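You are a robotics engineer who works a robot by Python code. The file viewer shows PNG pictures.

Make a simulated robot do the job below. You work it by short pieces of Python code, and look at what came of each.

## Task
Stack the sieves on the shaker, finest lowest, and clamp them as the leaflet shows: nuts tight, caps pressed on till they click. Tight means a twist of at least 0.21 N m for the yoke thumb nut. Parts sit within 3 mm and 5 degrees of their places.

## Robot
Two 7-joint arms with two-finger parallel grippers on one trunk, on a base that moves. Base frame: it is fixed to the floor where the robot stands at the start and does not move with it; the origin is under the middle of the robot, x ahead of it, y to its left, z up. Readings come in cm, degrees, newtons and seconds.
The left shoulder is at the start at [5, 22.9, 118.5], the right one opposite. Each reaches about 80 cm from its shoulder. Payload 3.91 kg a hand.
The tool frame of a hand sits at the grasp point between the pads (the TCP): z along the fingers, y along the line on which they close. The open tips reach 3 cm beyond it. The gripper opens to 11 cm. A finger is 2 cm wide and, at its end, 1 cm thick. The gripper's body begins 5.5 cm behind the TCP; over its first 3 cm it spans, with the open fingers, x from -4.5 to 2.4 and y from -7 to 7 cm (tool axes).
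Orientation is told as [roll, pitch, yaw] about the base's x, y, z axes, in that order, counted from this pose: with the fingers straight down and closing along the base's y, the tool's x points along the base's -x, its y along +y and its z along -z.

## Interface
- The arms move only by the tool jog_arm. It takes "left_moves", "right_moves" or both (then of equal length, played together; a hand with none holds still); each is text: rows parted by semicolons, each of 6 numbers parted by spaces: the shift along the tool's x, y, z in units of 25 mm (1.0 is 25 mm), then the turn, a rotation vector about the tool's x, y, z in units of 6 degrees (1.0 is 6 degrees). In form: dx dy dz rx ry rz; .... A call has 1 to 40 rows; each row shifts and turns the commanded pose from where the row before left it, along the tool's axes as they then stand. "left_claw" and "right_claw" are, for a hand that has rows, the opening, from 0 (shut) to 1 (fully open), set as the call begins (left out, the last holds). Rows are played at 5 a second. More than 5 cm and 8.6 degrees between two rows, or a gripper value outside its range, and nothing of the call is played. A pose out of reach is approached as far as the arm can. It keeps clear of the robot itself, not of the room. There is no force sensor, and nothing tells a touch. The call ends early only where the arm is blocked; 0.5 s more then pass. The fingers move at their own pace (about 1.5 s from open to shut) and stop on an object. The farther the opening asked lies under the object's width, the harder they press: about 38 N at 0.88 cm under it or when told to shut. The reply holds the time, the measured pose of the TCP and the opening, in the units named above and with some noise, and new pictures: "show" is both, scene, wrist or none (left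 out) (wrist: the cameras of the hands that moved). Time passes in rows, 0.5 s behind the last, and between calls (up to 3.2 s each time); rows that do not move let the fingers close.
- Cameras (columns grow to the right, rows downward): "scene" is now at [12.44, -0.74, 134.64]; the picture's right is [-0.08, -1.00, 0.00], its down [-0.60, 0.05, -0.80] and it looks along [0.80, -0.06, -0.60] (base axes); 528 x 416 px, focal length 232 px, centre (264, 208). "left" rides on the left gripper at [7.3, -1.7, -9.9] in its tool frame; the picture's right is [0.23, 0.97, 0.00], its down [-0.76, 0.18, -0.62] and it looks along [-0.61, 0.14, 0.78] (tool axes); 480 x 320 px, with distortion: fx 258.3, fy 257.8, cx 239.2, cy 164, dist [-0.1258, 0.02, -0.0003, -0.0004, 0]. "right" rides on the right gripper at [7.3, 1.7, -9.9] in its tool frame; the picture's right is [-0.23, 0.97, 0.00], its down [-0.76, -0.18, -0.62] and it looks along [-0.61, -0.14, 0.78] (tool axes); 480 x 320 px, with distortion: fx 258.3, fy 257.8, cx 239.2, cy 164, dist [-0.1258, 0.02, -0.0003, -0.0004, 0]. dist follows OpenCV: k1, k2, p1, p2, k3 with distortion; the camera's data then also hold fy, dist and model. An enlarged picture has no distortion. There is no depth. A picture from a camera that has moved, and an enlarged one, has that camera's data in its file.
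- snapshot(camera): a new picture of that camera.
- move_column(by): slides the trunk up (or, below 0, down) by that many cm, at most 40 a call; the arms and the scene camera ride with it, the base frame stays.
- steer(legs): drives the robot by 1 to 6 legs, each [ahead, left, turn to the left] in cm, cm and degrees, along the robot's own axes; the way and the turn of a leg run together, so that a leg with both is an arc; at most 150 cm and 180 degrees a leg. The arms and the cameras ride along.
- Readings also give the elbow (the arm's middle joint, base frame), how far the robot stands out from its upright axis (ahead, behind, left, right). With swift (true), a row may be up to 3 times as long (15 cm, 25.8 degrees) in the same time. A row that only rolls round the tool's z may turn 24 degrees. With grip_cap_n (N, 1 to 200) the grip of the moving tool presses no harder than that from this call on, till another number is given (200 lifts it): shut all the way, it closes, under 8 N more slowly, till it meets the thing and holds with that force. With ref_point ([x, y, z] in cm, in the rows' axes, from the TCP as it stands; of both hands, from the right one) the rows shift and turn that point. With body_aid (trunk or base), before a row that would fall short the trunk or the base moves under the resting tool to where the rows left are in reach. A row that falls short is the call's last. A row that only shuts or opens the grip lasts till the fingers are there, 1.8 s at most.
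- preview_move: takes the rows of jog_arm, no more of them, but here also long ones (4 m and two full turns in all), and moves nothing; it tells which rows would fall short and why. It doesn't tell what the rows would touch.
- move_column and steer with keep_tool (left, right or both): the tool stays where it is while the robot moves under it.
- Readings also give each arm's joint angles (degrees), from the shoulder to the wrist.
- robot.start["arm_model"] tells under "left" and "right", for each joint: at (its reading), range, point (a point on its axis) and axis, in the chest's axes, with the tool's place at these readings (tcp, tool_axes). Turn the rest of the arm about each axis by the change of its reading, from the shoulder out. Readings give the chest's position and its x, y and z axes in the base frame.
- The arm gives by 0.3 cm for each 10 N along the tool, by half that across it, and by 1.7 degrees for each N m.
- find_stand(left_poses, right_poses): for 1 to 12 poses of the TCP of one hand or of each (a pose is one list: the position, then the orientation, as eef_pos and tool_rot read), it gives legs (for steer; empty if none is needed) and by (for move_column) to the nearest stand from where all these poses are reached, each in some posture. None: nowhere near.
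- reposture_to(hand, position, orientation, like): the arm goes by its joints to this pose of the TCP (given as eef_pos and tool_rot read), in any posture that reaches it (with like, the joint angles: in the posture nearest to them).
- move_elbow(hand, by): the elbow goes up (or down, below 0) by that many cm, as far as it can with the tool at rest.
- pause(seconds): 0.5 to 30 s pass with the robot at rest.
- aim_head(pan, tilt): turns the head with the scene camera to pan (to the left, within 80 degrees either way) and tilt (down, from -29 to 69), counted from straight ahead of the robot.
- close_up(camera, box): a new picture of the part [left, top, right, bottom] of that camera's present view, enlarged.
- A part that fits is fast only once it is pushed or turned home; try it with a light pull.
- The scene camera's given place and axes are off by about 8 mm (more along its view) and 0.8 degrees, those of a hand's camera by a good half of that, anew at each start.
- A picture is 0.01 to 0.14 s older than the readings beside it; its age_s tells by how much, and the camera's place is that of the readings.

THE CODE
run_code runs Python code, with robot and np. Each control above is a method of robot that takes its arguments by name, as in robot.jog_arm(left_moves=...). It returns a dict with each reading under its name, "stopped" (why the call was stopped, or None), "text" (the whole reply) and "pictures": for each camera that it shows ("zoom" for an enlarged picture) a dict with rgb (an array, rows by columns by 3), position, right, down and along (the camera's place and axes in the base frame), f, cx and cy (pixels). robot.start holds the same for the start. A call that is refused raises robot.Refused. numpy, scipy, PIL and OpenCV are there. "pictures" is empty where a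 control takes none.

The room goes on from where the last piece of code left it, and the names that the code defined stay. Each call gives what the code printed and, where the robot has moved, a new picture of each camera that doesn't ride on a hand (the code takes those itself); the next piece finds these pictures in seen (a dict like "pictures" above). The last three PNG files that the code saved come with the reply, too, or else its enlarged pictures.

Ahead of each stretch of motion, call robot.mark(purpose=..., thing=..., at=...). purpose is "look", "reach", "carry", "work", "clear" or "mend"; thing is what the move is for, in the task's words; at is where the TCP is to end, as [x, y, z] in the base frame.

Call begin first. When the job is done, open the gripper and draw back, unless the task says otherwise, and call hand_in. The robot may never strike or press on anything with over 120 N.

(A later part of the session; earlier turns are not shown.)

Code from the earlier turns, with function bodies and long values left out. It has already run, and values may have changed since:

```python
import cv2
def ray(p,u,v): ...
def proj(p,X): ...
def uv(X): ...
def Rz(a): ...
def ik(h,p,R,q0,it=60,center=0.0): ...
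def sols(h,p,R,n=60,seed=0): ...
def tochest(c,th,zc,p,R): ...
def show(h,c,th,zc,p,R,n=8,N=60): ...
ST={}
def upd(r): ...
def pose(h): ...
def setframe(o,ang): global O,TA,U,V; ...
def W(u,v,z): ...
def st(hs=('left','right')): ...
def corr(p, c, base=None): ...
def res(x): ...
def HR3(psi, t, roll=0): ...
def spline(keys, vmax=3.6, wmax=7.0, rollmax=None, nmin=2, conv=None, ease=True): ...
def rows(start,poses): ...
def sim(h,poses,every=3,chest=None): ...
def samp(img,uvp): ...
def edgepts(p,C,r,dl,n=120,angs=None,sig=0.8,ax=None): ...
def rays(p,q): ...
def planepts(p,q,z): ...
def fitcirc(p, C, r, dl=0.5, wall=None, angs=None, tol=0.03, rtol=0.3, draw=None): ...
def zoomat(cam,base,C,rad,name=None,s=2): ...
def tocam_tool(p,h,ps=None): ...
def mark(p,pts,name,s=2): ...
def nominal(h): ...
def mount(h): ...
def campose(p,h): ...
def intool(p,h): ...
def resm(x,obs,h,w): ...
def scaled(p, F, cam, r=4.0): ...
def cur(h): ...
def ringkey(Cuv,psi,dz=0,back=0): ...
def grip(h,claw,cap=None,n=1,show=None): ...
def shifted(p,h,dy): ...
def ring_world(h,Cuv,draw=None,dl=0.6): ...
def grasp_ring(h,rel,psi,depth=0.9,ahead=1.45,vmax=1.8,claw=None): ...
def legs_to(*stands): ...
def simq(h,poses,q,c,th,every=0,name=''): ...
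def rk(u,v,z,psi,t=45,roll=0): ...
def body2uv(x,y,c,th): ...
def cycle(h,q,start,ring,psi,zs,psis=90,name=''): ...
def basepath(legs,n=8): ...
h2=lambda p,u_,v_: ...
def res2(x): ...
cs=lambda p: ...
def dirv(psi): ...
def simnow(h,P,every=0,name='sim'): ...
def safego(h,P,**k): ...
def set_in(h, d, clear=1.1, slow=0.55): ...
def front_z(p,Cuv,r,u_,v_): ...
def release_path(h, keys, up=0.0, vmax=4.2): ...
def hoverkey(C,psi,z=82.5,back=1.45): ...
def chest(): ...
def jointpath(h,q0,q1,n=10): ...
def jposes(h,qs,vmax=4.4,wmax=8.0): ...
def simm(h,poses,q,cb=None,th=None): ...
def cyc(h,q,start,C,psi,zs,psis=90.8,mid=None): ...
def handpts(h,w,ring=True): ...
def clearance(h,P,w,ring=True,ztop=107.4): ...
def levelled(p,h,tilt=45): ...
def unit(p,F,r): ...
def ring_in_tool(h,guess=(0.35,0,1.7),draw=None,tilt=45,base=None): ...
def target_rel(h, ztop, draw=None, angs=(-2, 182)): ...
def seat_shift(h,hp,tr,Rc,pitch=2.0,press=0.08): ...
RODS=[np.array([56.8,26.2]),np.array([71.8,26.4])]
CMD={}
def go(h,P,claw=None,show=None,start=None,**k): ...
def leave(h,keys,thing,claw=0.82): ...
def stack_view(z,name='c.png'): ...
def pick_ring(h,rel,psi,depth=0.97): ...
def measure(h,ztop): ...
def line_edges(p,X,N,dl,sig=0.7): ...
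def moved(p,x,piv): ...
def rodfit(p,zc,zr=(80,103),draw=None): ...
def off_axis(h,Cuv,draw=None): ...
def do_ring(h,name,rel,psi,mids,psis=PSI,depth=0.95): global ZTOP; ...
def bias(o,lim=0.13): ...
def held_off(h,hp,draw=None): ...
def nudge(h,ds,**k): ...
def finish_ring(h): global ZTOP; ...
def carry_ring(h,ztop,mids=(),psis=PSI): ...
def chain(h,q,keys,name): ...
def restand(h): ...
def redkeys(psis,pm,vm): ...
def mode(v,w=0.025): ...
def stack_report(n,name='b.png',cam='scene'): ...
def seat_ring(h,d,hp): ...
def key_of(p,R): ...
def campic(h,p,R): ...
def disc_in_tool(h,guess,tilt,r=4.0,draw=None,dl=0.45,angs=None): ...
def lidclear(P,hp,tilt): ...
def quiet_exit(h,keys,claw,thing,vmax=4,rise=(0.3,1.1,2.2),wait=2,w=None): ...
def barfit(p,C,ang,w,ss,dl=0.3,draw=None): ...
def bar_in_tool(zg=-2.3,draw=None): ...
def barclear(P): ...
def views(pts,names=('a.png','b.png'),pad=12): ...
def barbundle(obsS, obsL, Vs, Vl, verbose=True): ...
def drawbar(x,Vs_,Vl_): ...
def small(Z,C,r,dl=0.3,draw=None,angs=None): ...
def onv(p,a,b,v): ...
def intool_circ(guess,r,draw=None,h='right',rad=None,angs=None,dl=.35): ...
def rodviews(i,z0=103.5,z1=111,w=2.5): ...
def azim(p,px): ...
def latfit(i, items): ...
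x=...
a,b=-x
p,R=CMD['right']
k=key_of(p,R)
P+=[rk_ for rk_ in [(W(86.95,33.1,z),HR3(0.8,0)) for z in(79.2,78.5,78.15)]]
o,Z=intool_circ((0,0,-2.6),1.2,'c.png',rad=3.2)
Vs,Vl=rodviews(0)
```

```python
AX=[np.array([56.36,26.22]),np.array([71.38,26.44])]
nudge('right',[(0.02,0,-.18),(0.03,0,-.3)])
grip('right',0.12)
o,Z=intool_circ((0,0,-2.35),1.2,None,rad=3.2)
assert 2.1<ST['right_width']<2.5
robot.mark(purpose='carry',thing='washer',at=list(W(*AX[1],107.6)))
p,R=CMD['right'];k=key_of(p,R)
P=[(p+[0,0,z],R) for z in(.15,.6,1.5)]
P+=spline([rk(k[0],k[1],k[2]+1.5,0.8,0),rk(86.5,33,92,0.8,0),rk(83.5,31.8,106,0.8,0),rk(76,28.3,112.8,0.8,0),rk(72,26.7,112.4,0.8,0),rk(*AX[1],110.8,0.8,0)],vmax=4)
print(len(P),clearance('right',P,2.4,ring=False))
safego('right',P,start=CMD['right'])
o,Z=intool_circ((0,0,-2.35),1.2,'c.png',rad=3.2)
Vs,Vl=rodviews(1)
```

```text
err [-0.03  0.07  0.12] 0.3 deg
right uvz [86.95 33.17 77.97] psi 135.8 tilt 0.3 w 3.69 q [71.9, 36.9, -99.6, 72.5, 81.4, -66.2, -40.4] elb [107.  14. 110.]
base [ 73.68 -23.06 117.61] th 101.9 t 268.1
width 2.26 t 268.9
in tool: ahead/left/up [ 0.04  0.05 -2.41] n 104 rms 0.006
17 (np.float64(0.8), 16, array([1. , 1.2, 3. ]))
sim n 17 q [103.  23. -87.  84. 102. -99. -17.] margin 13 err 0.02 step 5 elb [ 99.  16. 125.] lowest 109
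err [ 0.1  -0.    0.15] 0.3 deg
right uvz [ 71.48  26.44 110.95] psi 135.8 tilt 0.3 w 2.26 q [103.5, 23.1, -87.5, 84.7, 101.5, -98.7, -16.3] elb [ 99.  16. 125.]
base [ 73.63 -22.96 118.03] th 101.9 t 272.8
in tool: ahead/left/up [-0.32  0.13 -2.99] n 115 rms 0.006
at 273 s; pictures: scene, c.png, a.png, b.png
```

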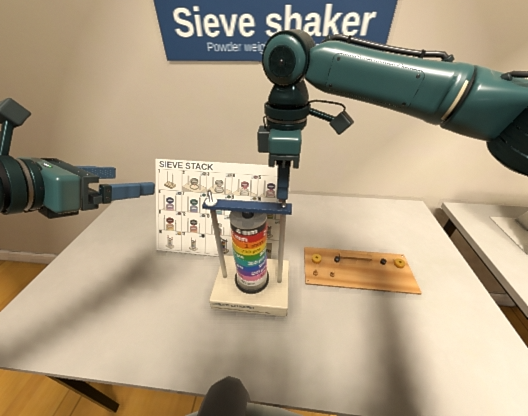

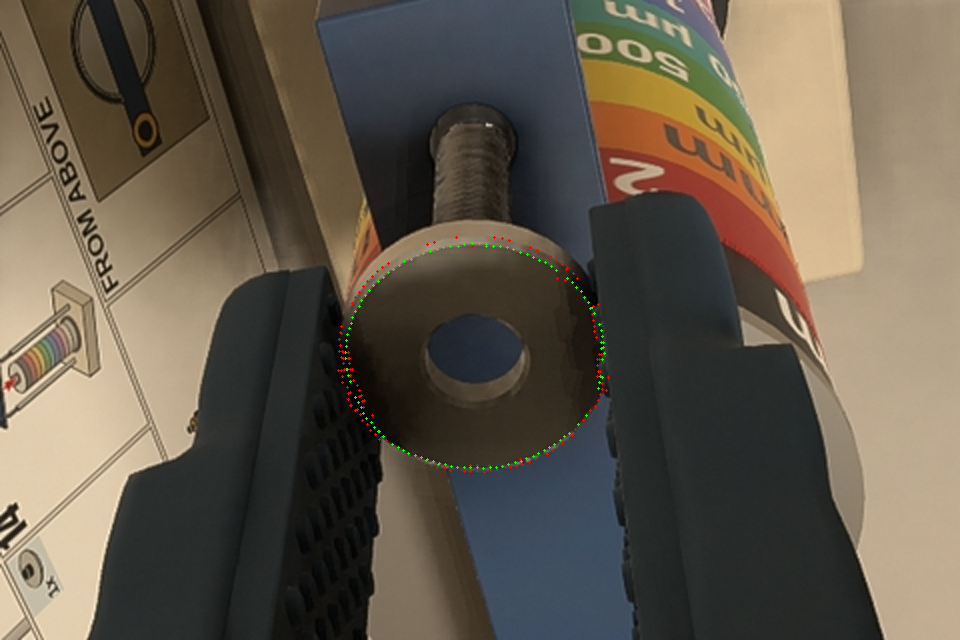

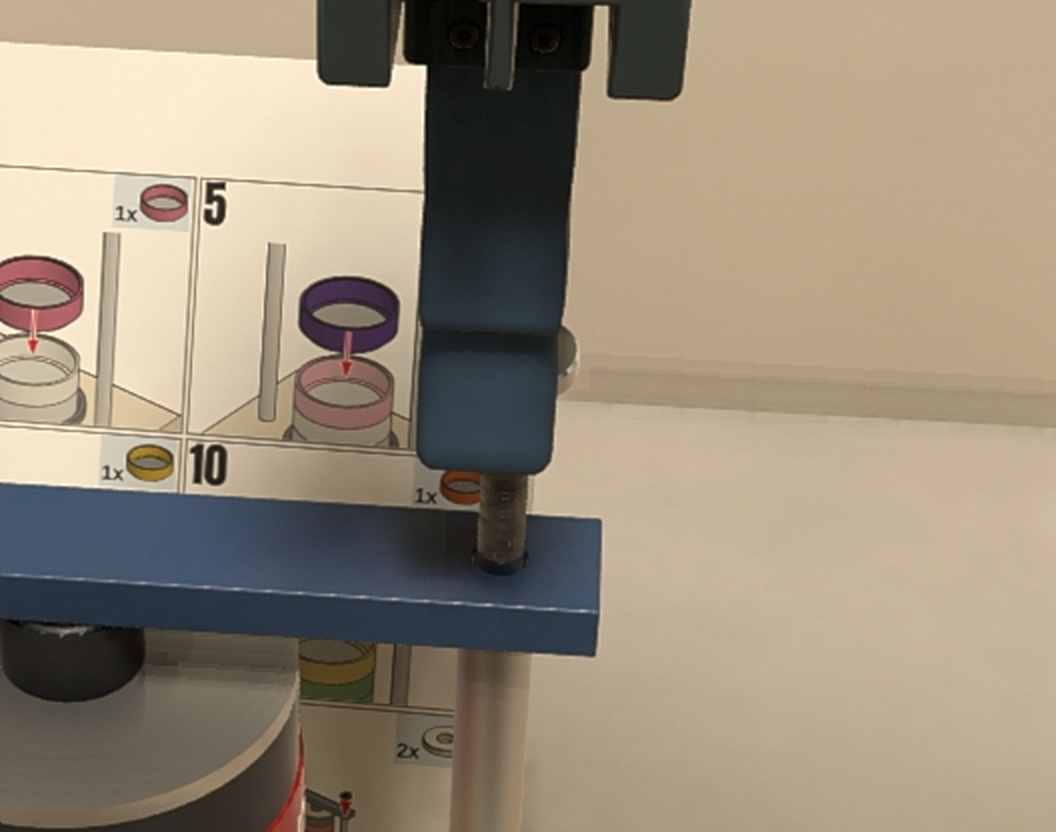

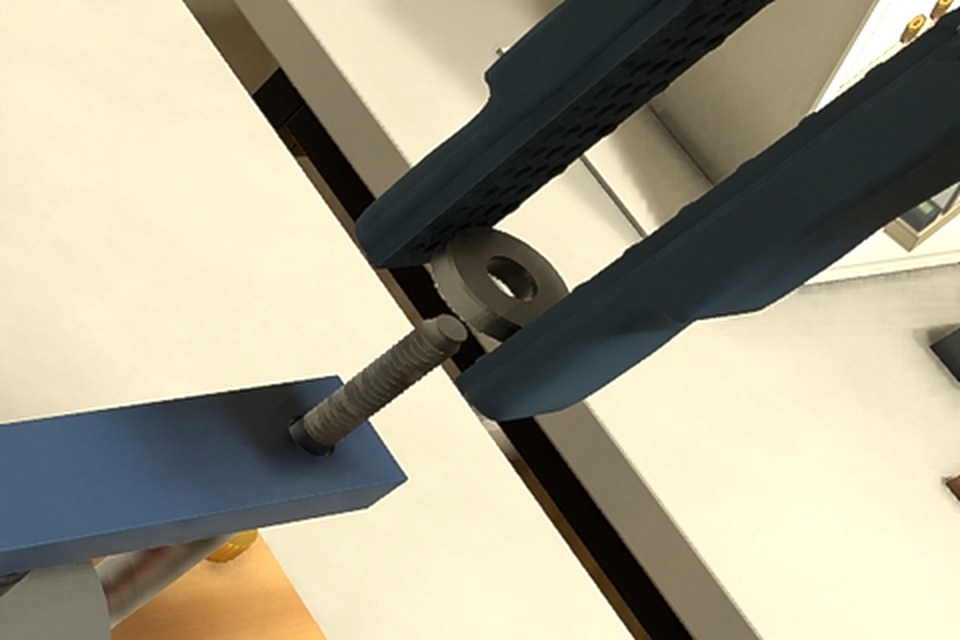

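```python
x=latfit(1,[(Z,7.5,[(472.5,210),(473,150)],(478,359),0),(Vs,None,[(504,480),(501,550)],(579,352),-1.2),(Vl,None,[(451,329),(315,434)],(513,278),0)])
def zalong(p,px,i):
    o,d=ray(*h2(p,*px));c=W(*RODS[i],0);t=((c-o)[:2]@d[:2])/(d[:2]@d[:2]);return (o+d*t)[2]
print('washer top over tip',zalong(Vl,(513,278),1)-zalong(Vl,(451,329),1))
```

```text
az 166 lateral 0.056 spread [-0.  0.]
az 91 lateral 0.145 spread [ 0.01 -0.01]
az 21 lateral 0.027 spread [-0.01  0.01]
part - rod [-0.14 -0.02] res [ 0. -0.  0.]
washer top over tip 1.2114100962977403
at 273 s; pictures: none, as the robot has not moved
```

```python
a,b=-x
nudge('right',[(a,b,-.3),(a,b,-.6),(a,b,-.85),(a,b,-1.1),(a,b,-1.5),(a,b,-2.1),(a,b,-2.7),(a,b,-3.05),(a,b,-3.2)])
o,Z=intool_circ((0,0,-2.35),1.2,'c.png',rad=3.2)
Vs,Vl=rodviews(1)
print(uv(CMD['right'][0]));AX[1]=uv(CMD['right'][0])[:2]
```

```text
err [-0.02 -0.15  0.02] 0.3 deg
right uvz [ 71.5   26.31 107.62] psi 135.8 tilt 0.3 w 2.26 q [100.2, 24.2, -88.6, 87.1, 98.9, -95.9, -15.6] elb [100.  17. 123.]
base [ 73.63 -22.96 118.03] th 101.9 t 275.0
in tool: ahead/left/up [-0.32  0.13 -2.99] n 110 rms 0.007
[ 71.52  26.46 107.6 ]
at 275 s; pictures: scene, c.png, a.png, b.png
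```

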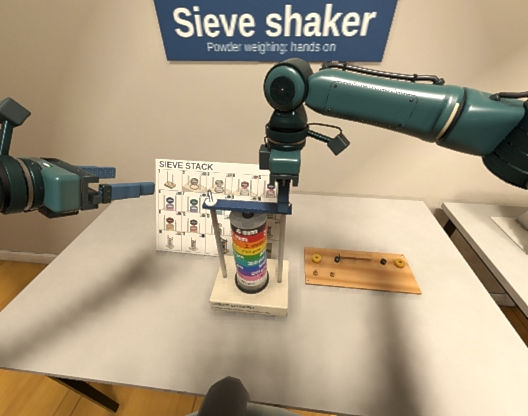

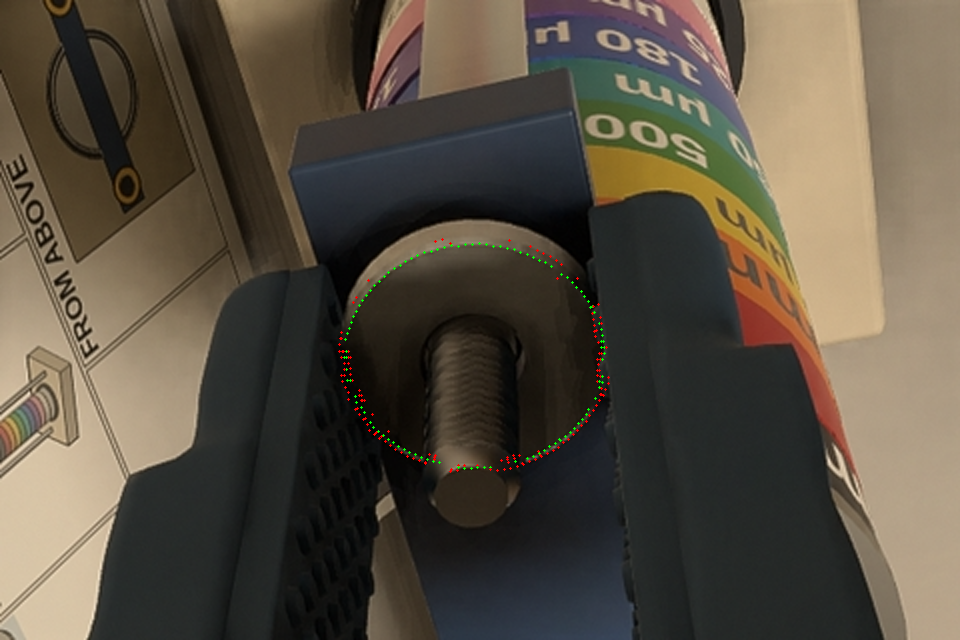

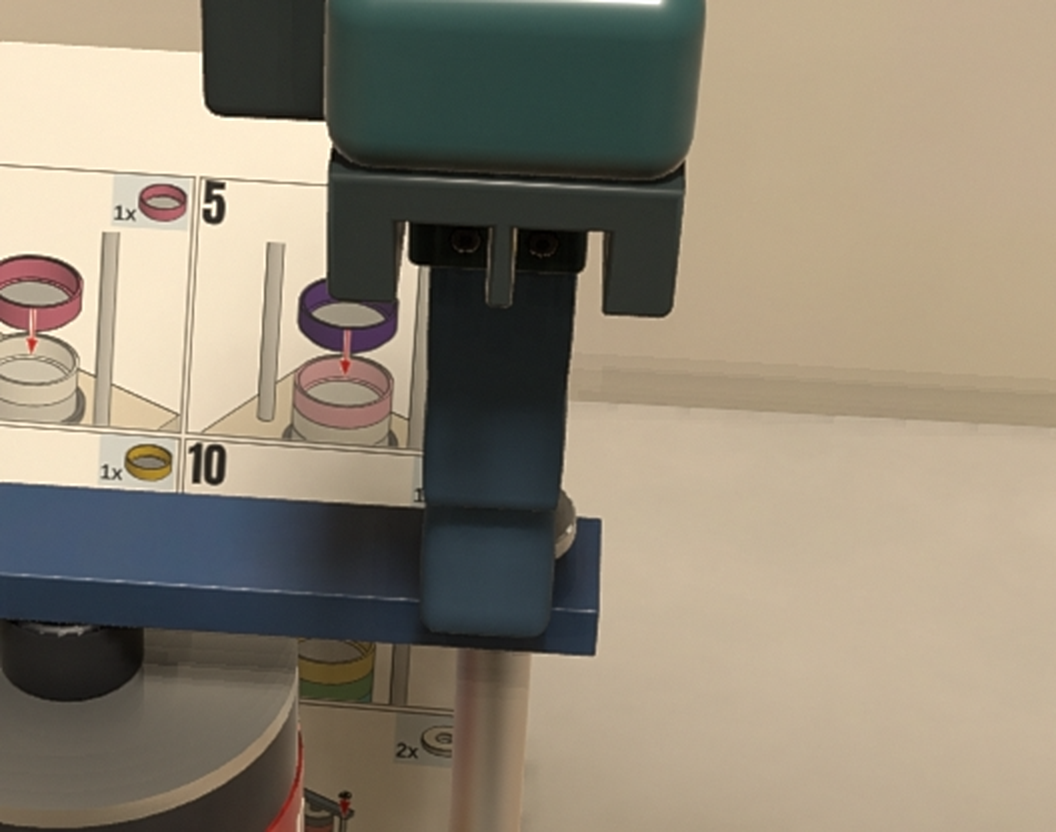

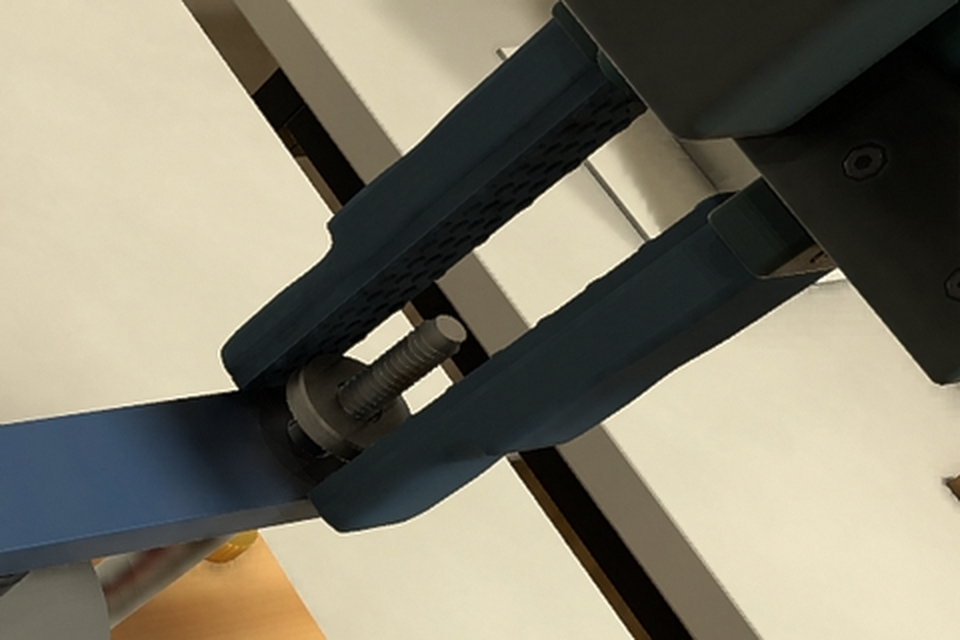

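```python
p,R=CMD['right'];k=key_of(p,R)
robot.mark(purpose='clear',thing='washer',at=list(p+[0,0,4.]))
P=[(p+[0,0,z],R) for z in(0,0,.3,1.2,2.7,4.)]
safego('right',P,claw=0.4,start=CMD['right'])
robot.mark(purpose='reach',thing='thumb nut',at=list(W(82.6,38.34,77.8)))
P=spline([rk(k[0],k[1],k[2]+4.,0.8,0),rk(74,28.5,112.6,0.8,0),rk(80.5,35.8,107,0.8,0),rk(82.6,38.3,92,0.8,0),rk(82.6,38.34,80.4,0.8,0)],vmax=4)
P+=[(W(82.6,38.34,z),HR3(0.8,0)) for z in(79.3,78.55,78.15)]
print(len(P),clearance('right',P,4.4,ring=False))
safego('right',P,start=CMD['right'])
o,Z=intool_circ((0,0,-2.45),1.415,'c.png',rad=3.2)
Vs,Vl=rodviews(1)
```

```text
sim n 6 q [ 104.   23.  -87.   84.  102. -100.  -17.] margin 15 err 0.01 step 1 elb [ 99.  17. 125.] lowest 123
err [ 0.07  0.04 -0.09] 0.3 deg
right uvz [ 71.59  26.51 111.51] psi 135.9 tilt 0.3 w 4.38 q [103.3, 23.0, -86.2, 84.1, 101.2, -100.0, -16.6] elb [ 99.  16. 125.]
base [ 73.63 -22.95 118.03] th 101.9 t 277.1
16 (np.float64(1.5), 1, array([-1. ,  2.2,  3. ]))
sim n 16 q [ 71.  22. -97.  49.  85. -68. -50.] margin 13 err 0.02 step 6 elb [ 99.  16. 108.] lowest 108
err [ 0.09 -0.02  0.  ] 0.3 deg
right uvz [82.69 38.32 78.15] psi 135.8 tilt 0.3 w 4.38 q [71.9, 22.5, -97.4, 49.7, 86.0, -68.1, -50.0] elb [ 99.  16. 108.]
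base [ 73.7  -22.97 117.71] th 101.9 t 280.8
in tool: ahead/left/up [-0.09  0.01 -2.59] n 118 rms 0.006
at 281 s; pictures: scene, c.png, a.png, b.png
```

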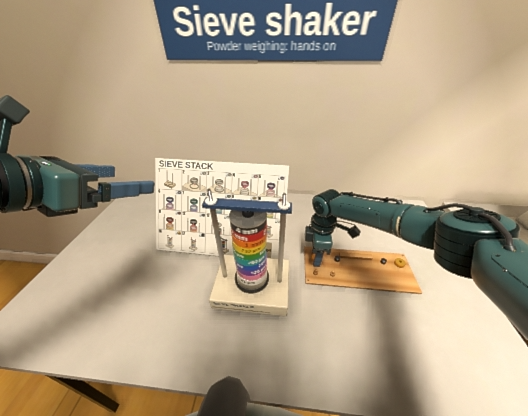

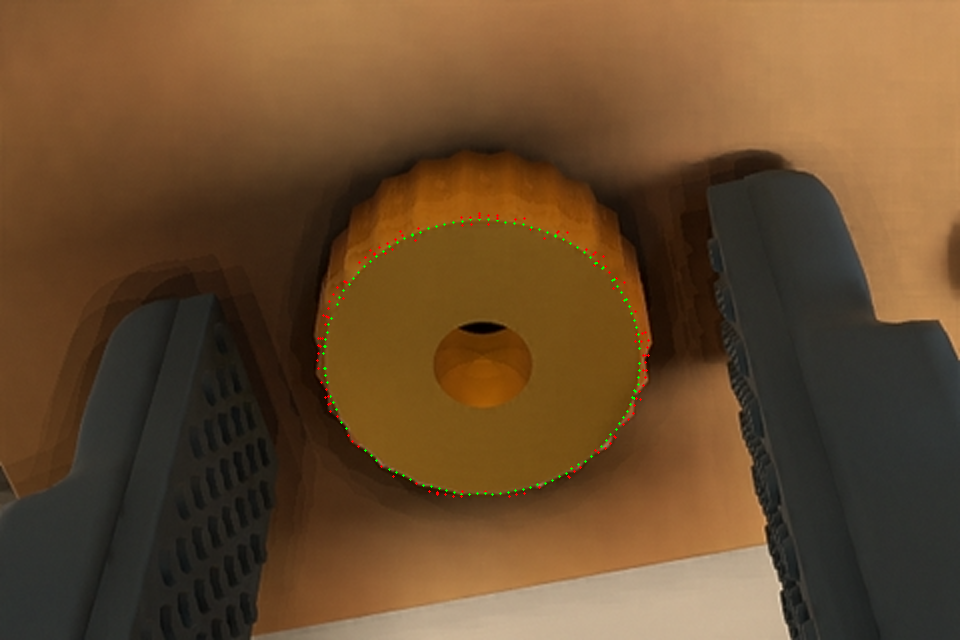

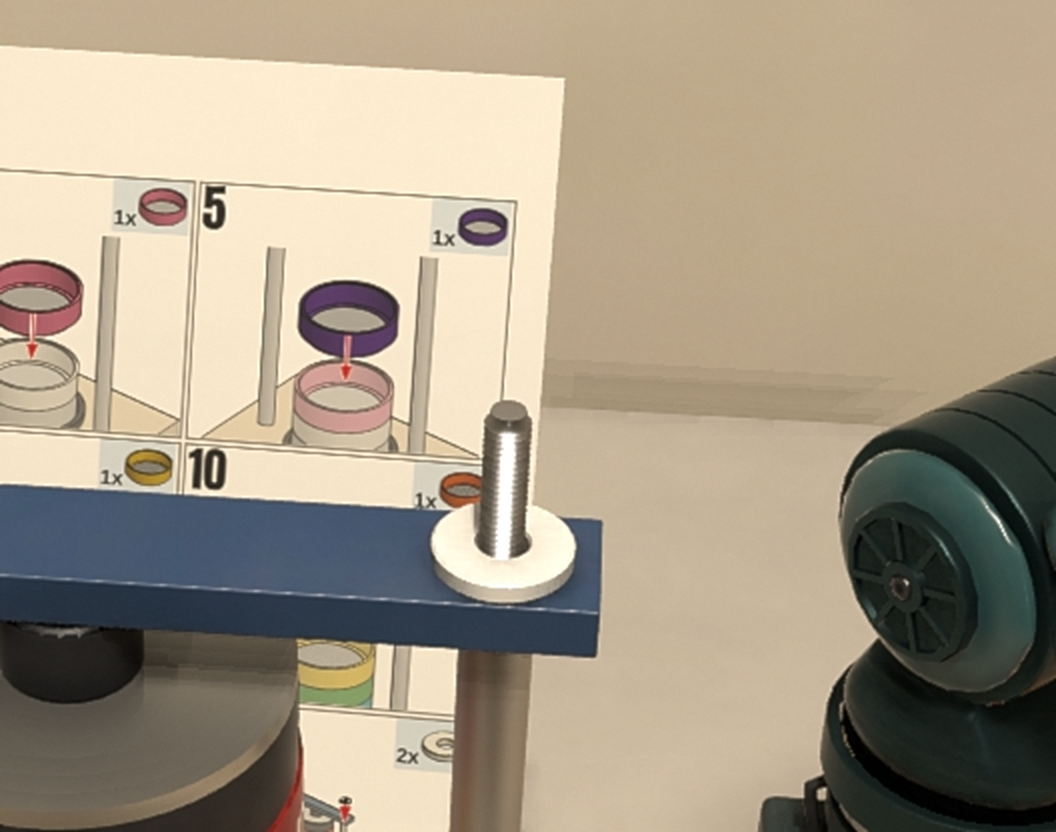

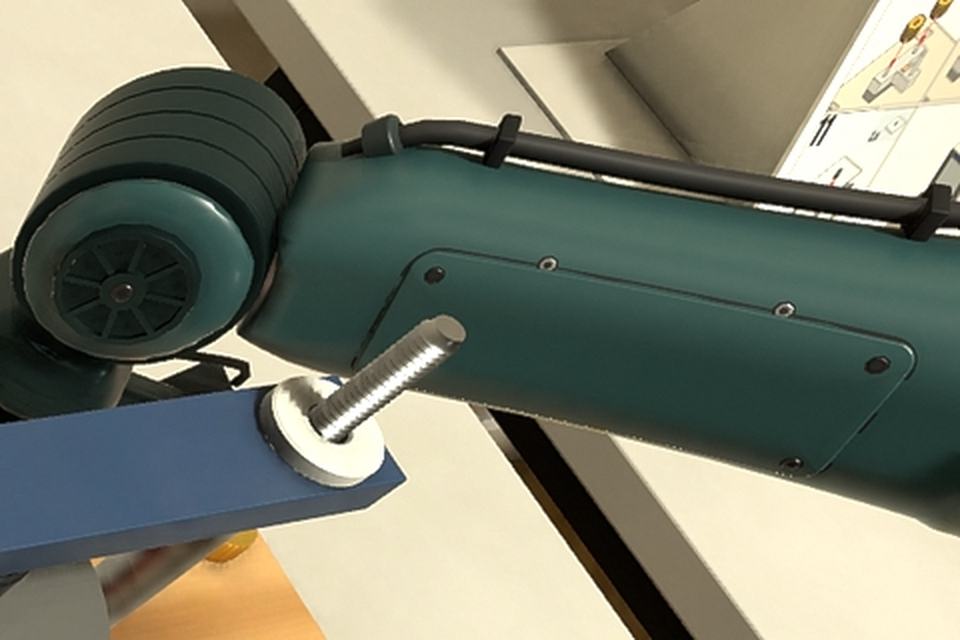

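```python
nudge('right',[(0.03,-.02,-.18),(0.05,-.03,-.3)])
grip('right',0.17)
RN=1.40
o,Z=intool_circ((0,0,-2.15),RN,'c.png',rad=3.2)
p,R=CMD['right'];k=key_of(p,R)
def nutpath(k,i,psi,zh=111.9):
    p=W(*k[:3]);R=HR3(k[3],0)
    P=[(p+[0,0,z],R) for z in(.15,.6,1.5)]
    a=RODS[i]+(AX[i]-RODS[i])*[0.5,1]
    P+=spline([rk(k[0],k[1],k[2]+1.5,k[3],0),rk(k[0],k[1]-.3,92,psi*.33,0),rk(80.5,36,107,psi*.68,0),rk(75,30,113.6,psi*.88,0),rk(a[0]+.5,a[1]+.6,113.2,psi*.98,0),rk(*a,zh,psi,0)],vmax=4,wmax=8)
    return P
P=nutpath(k,1,145);print(len(P),clearance('right',P,3,ring=False));q=simnow('right',P)
P2=P+[(P[-1][0]-[0,0,3.5],P[-1][1])]
for ps in (-120,-150,-175,-190):
    simnow('right',P2+[(P2[-1][0],HR3(a,0)) for a in np.linspace(145,ps,30)[1:]])
print(robot.preview_move(right_moves=rows(pose('right'),P))['text'][:200])
```

```text
err [ 0.05 -0.06  0.02] 0.3 deg
right uvz [82.7  38.25 77.87] psi 135.8 tilt 0.3 w 4.38 q [71.7, 22.5, -97.4, 49.4, 86.0, -67.9, -50.2] elb [ 99.  16. 108.]
base [ 73.7  -22.97 117.71] th 101.9 t 281.6
width 2.87 t 282.4
in tool: ahead/left/up [-0.11  0.05 -2.21] n 109 rms 0.007
24 (np.float64(1.7), 23, array([-1. ,  1.5,  3. ]))
sim n 24 q [ 103.   23.  -85.   84.  101. -102. -161.] margin 11 err 0.01 step 7 elb [ 99.  17. 125.] lowest 108
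sim n 54 q [ 112.   23. -103.   86.  110.  -87.  102.] margin 11 err 0.01 step 9 elb [100.  15. 128.] lowest 108
sim n 54 q [ 114.   22. -106.   86.  112.  -85.  131.] margin 11 err 0.01 step 10 elb [ 99.  15. 129.] lowest 108
sim n 54 q [ 116.   22. -109.   86.  114.  -84.  156.] margin 11 err 0.01 step 11 elb [ 99.  15. 130.] lowest 108
sim n 54 q [ 117.   22. -110.   86.  116.  -83.  170.] margin 2 err 0.02 step 11 elb [ 99.  15. 130.] lowest 108
every row is in reach
at 282 s; pictures: scene, c.png
```

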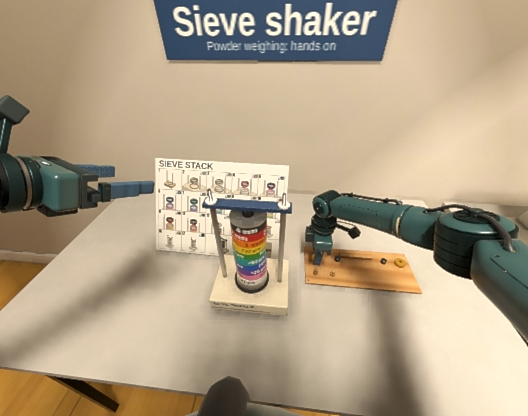

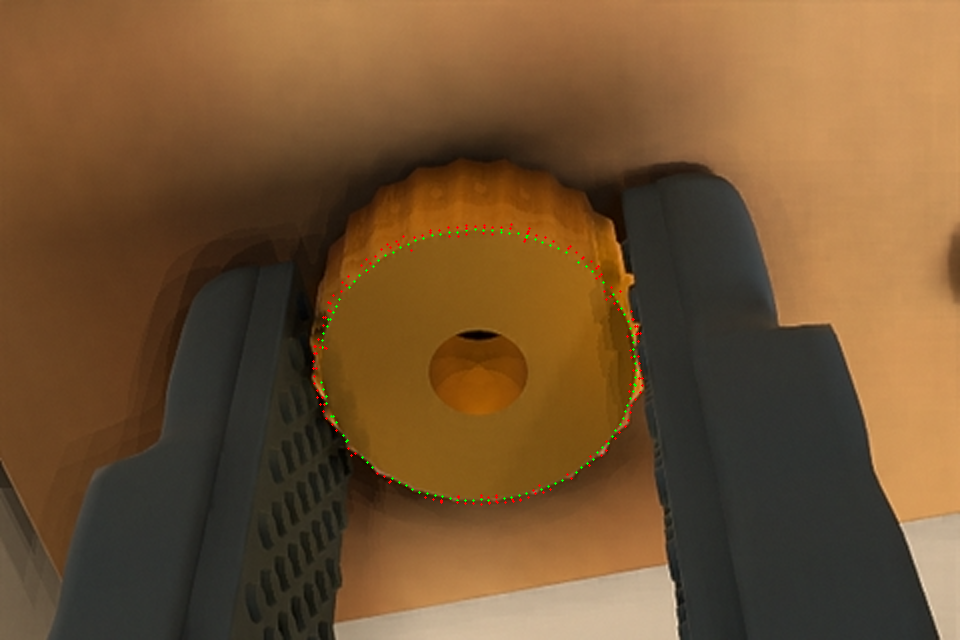

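```python
robot.mark(purpose='carry',thing='thumb nut',at=list(W(71.65,26.45,108.5)))
P=nutpath(k,1,145,111.7)
safego('right',P,start=CMD['right'])
o,Z=intool_circ((0,0,-2.15),RN,'c.png',rad=3.2)
Vs,Vl=rodviews(1)
```

```text
sim n 24 q [ 103.   23.  -85.   84.  101. -101. -161.] margin 11 err 0.01 step 7 elb [ 99.  17. 124.] lowest 108
err [ 0.28 -0.1   0.06] 0.4 deg
right uvz [ 71.94  26.37 111.76] psi 111.1 tilt 0.4 w 2.87 q [102.7, 23.6, -84.5, 84.8, 100.5, -101.3, -160.4] elb [100.  17. 125.]
base [ 73.74 -23.03 117.8 ] th 101.9 t 287.6
in tool: ahead/left/up [-0.11  0.05 -2.22] n 118 rms 0.005
at 288 s; pictures: scene, c.png, a.png, b.png
```

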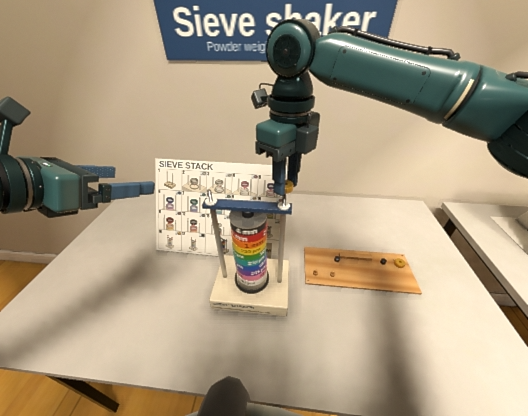

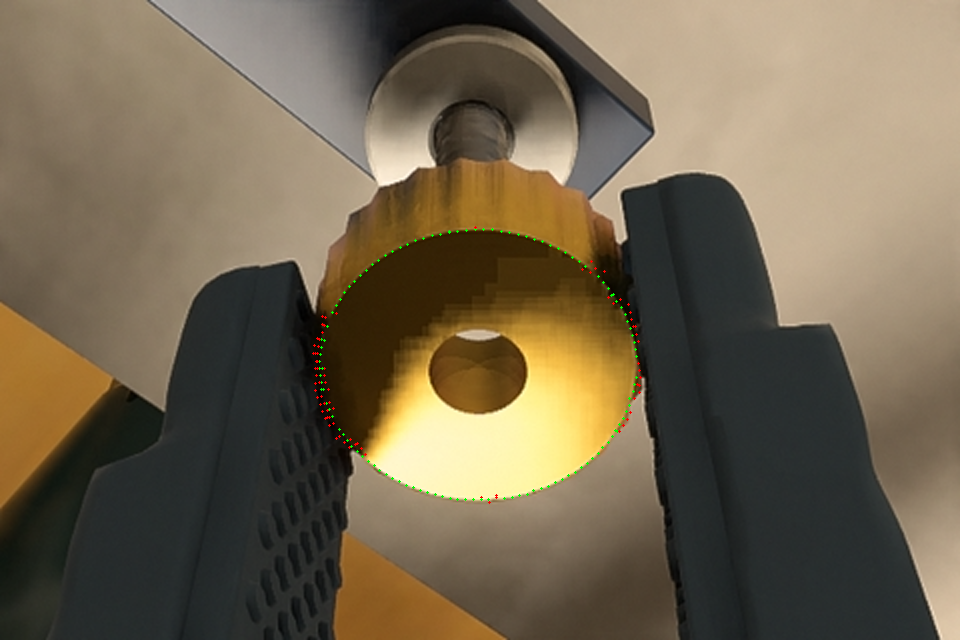

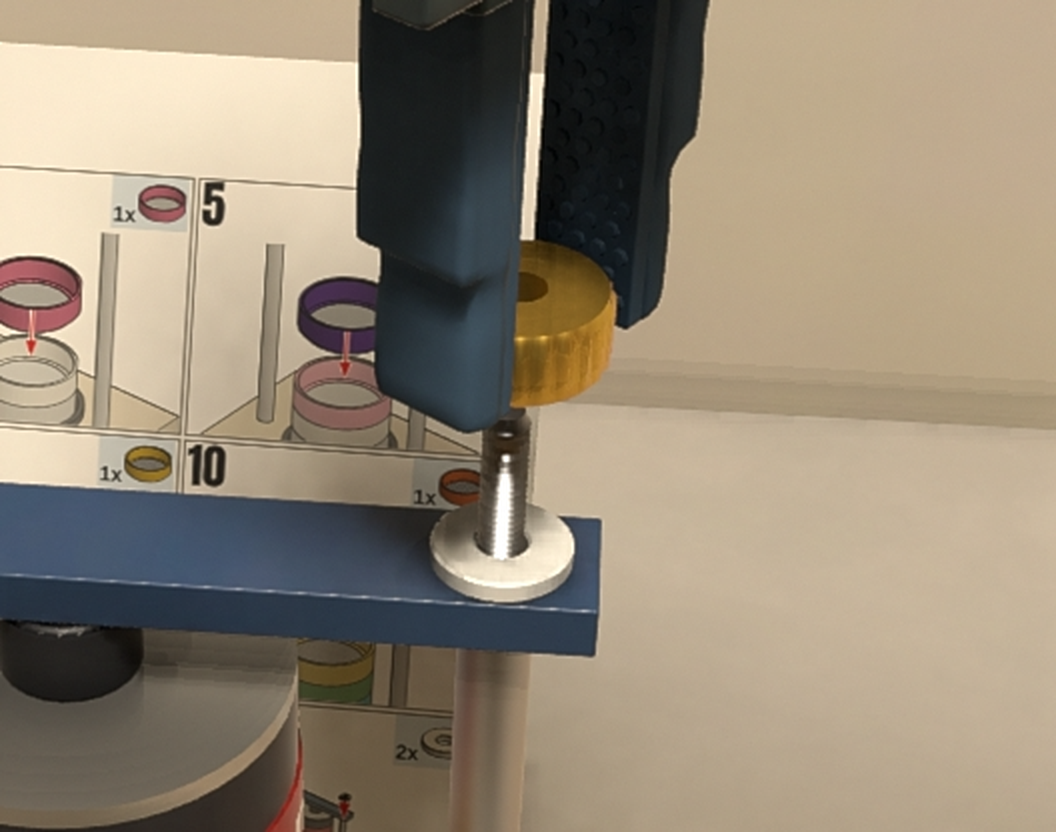

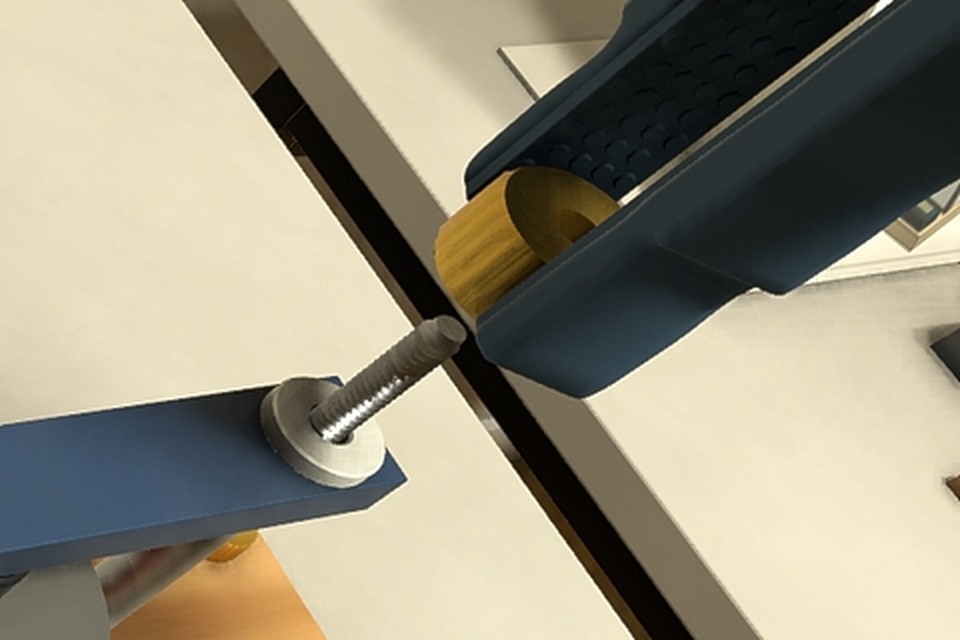

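```python
def turned(Z,psi):
    Q=Rz(psi);q=dict(Z)
    for k_ in('position','right','down','along'): q[k_]=Q@Z[k_]
    return q
x=latfit(1,[(turned(Z,145),7.6,[(471,150),(471,125)],(478.5,372),0),(Vs,None,[(507,425),(503,545)],(547,287),-.44),(Vs,None,[(507,425),(503,545)],(615,315),-1.48),(Vl,None,[(451,329),(331,424)],(470,201),1.48)])
print('nut top over tip',zalong(Vs,(521,286),1)-zalong(Vs,(508,411),1))
```

```text
az -49 lateral 0.083 spread [ 0. -0.]
az 91 lateral -0.024 spread [ 0.03 -0.03]
az 91 lateral -0.075 spread [ 0.03 -0.03]
az 21 lateral 0.010 spread [ 0.01 -0.01]
part - rod [0.06 0.04] res [-0.01 -0.03  0.02  0.01]
nut top over tip 2.398178636033549
at 288 s; pictures: none, as the robot has not moved
```

```python
a,b=-x
def nutstate(i,tag=''):
    global Z,Vs,Vl,o
    o,Z=intool_circ((0,0,-2.15),RN,'c.png',rad=3.2)
    Vs,Vl=rodviews(i);print('CMD',np.round(key_of(*CMD['right'])[:4],2))
nudge('right',[(a,b,-.4),(a,b,-.8),(a,b,-1.05),(a,b,-1.25),(a,b,-1.45),(a,b,-1.65)])
nutstate(1)
```

```text
err [ 0.15  0.01 -0.04] 0.4 deg
right uvz [ 71.76  26.44 110.01] psi 99.7 tilt 0.3 w 2.87 q [100.9, 23.9, -85.1, 85.9, 99.1, -99.8, -159.9] elb [100.  17. 123.]
base [ 73.75 -23.04 117.8 ] th 101.9 t 289.1
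in tool: ahead/left/up [-0.11  0.05 -2.23] n 117 rms 0.005
CMD [ 71.61  26.42 110.05 145.  ]
at 289 s; pictures: scene, c.png, a.png, b.png
```

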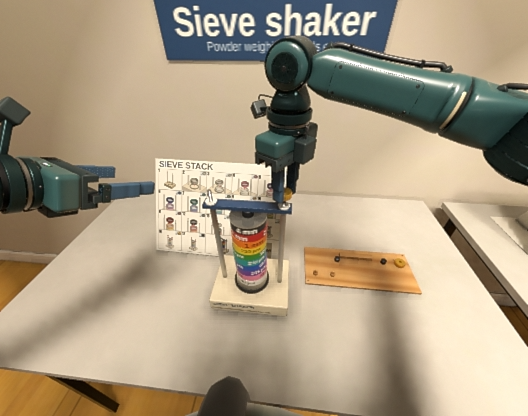

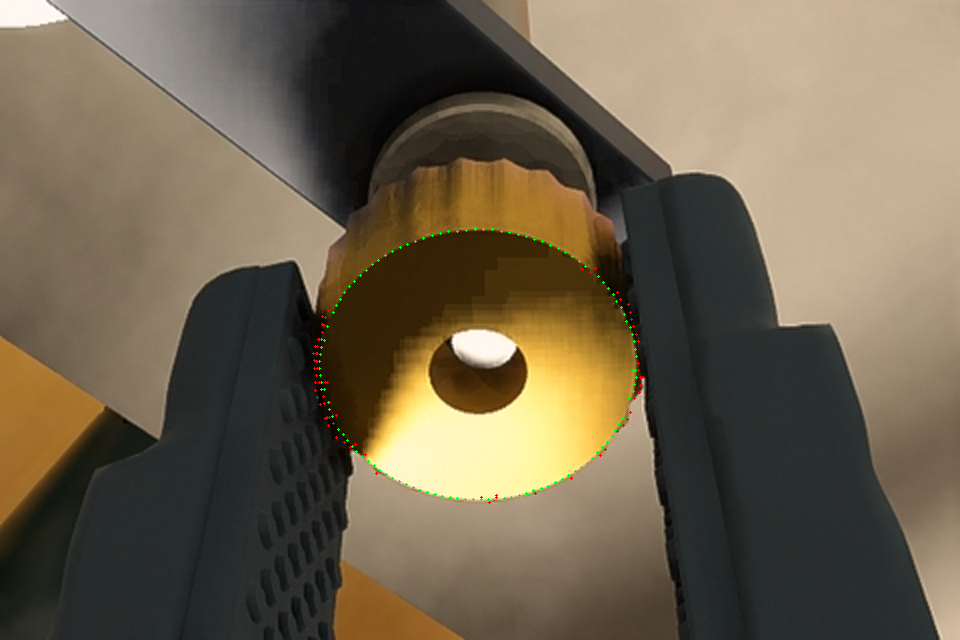

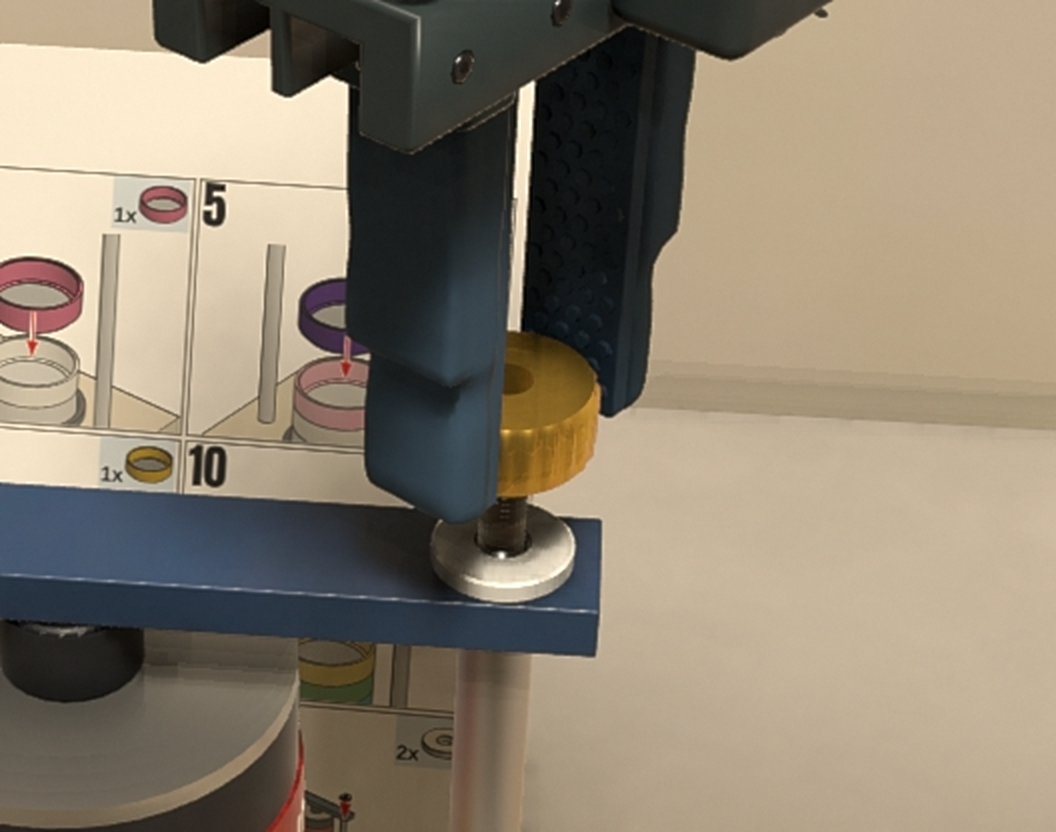

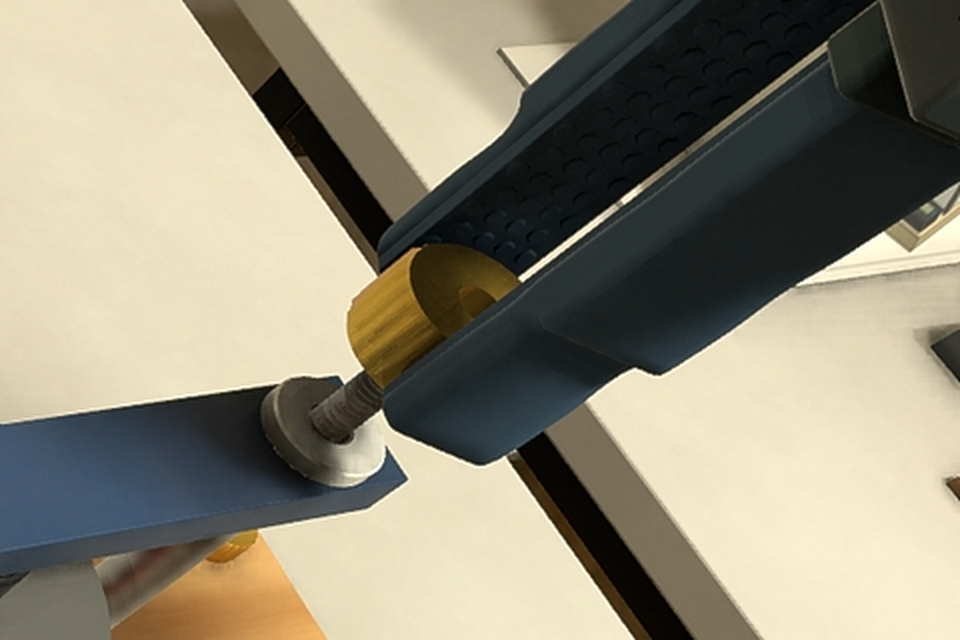

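```python
def rect(p,i,z0=103,z1=110,w=2.4,s=60):
    c=W(*RODS[i],0);t=(c-p['position'])*[1,1,0];t/=np.linalg.norm(t);N=np.array([t[1],-t[0],0])
    a,z=np.meshgrid(np.arange(-w,w,1/s),np.arange(z1,z0,-1/s));X=c+a[...,None]*N+z[...,None]*[0,0,1.]
    q=proj(p,X.reshape(-1,3)).reshape(*a.shape,2).astype(np.float32);return cv2.remap(p['rgb'],q[...,0],q[...,1],cv2.INTER_CUBIC)
def gold(im):
    f=im.astype(float);return ((f[...,0]-f[...,2])/(f[...,0]+10)>0.62)&(f[...,1]/(f[...,0]+1)>0.55)&(f[...,0]>45)
def nutz(p,i):
    im=rect(p,i);m=gold(im);m=cv2.morphologyEx(m.astype(np.uint8),cv2.MORPH_OPEN,np.ones((3,3)));n,lb,stt,cen=cv2.connectedComponentsWithStats(m);j=1+stt[1:,4].argmax();yy,xx=np.nonzero(lb==j)
    return 110-yy.mean()/60,(xx.mean()-144)/60,len(yy)
prev=nutz(Vs,1),nutz(Vl,1);print(prev)
for step in range(3):
    dz=(0.8,0.6,0.5)[step];e=(-.03,-.025) if step==0 else (0,0)
    nudge('right',[(*e,-dz*.35),(*e,-dz*.7),(*e,-dz)]);nutstate(1);now=nutz(Vs,1),nutz(Vl,1);d=prev[0][0]-now[0][0];print('asked',dz,'went',d,prev[1][0]-now[1][0],now);prev=now
    if d<dz-.15: break
```

```text
((np.float64(107.27744793505119), np.float64(0.3082656783150957), 14165), (np.float64(107.43797514942732), np.float64(-0.8127432794511674), 11321))
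err [0.2  0.04 0.15] 0.4 deg
right uvz [ 71.78  26.44 109.4 ] psi 88.4 tilt 0.4 w 2.87 q [100.2, 23.9, -85.3, 86.3, 98.5, -99.3, -159.7] elb [100.  17. 123.]
base [ 73.77 -23.02 117.8 ] th 101.9 t 290.0
in tool: ahead/left/up [-0.11  0.05 -2.22] n 121 rms 0.006
CMD [ 71.58  26.4  109.25 145.  ]
asked 0.8 went 0.7456514110794217 0.7862902224684802 ((np.float64(106.53179652397176), np.float64(0.34553276057867965), 13502), (np.float64(106.65168492695884), np.float64(-0.8468227091633466), 10040))
err [0.31 0.03 0.09] 0.3 deg
right uvz [ 71.89  26.43 108.74] psi 144.8 tilt 0.2 w 2.87 q [99.4, 24.2, -85.5, 86.7, 98.1, -98.6, -159.7] elb [100.  17. 123.]
base [ 73.77 -23.02 117.8 ] th 101.9 t 290.9
in tool: ahead/left/up [-0.1   0.04 -2.21] n 122 rms 0.006
CMD [ 71.58  26.4  108.65 145.  ]
asked 0.6 went 0.8722738741909524 0.7192922347556276 ((np.float64(105.65952264978081), np.float64(0.4257279320235971), 12318), (np.float64(105.93239269220321), np.float64(-0.9018592094539528), 9816))
err [0.31 0.03 0.58] 0.4 deg
right uvz [ 71.89  26.43 108.73] psi 126.4 tilt 0.3 w 2.87 q [99.3, 24.2, -85.5, 86.7, 97.9, -98.6, -159.7] elb [100.  17. 123.]
base [ 73.75 -23.11 117.94] th 101.9 t 291.6
in tool: ahead/left/up [-0.09  0.04 -2.19] n 122 rms 0.006
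CMD [ 71.58  26.4  108.15 145.  ]
asked 0.5 went 0.00830704659715309 -0.013305637440581108 ((np.float64(105.65121560318366), np.float64(0.45376361611387306), 12271), (np.float64(105.94569832964379), np.float64(-0.8761957469645132), 9938))
at 292 s; pictures: scene, c.png, a.png, b.png
```

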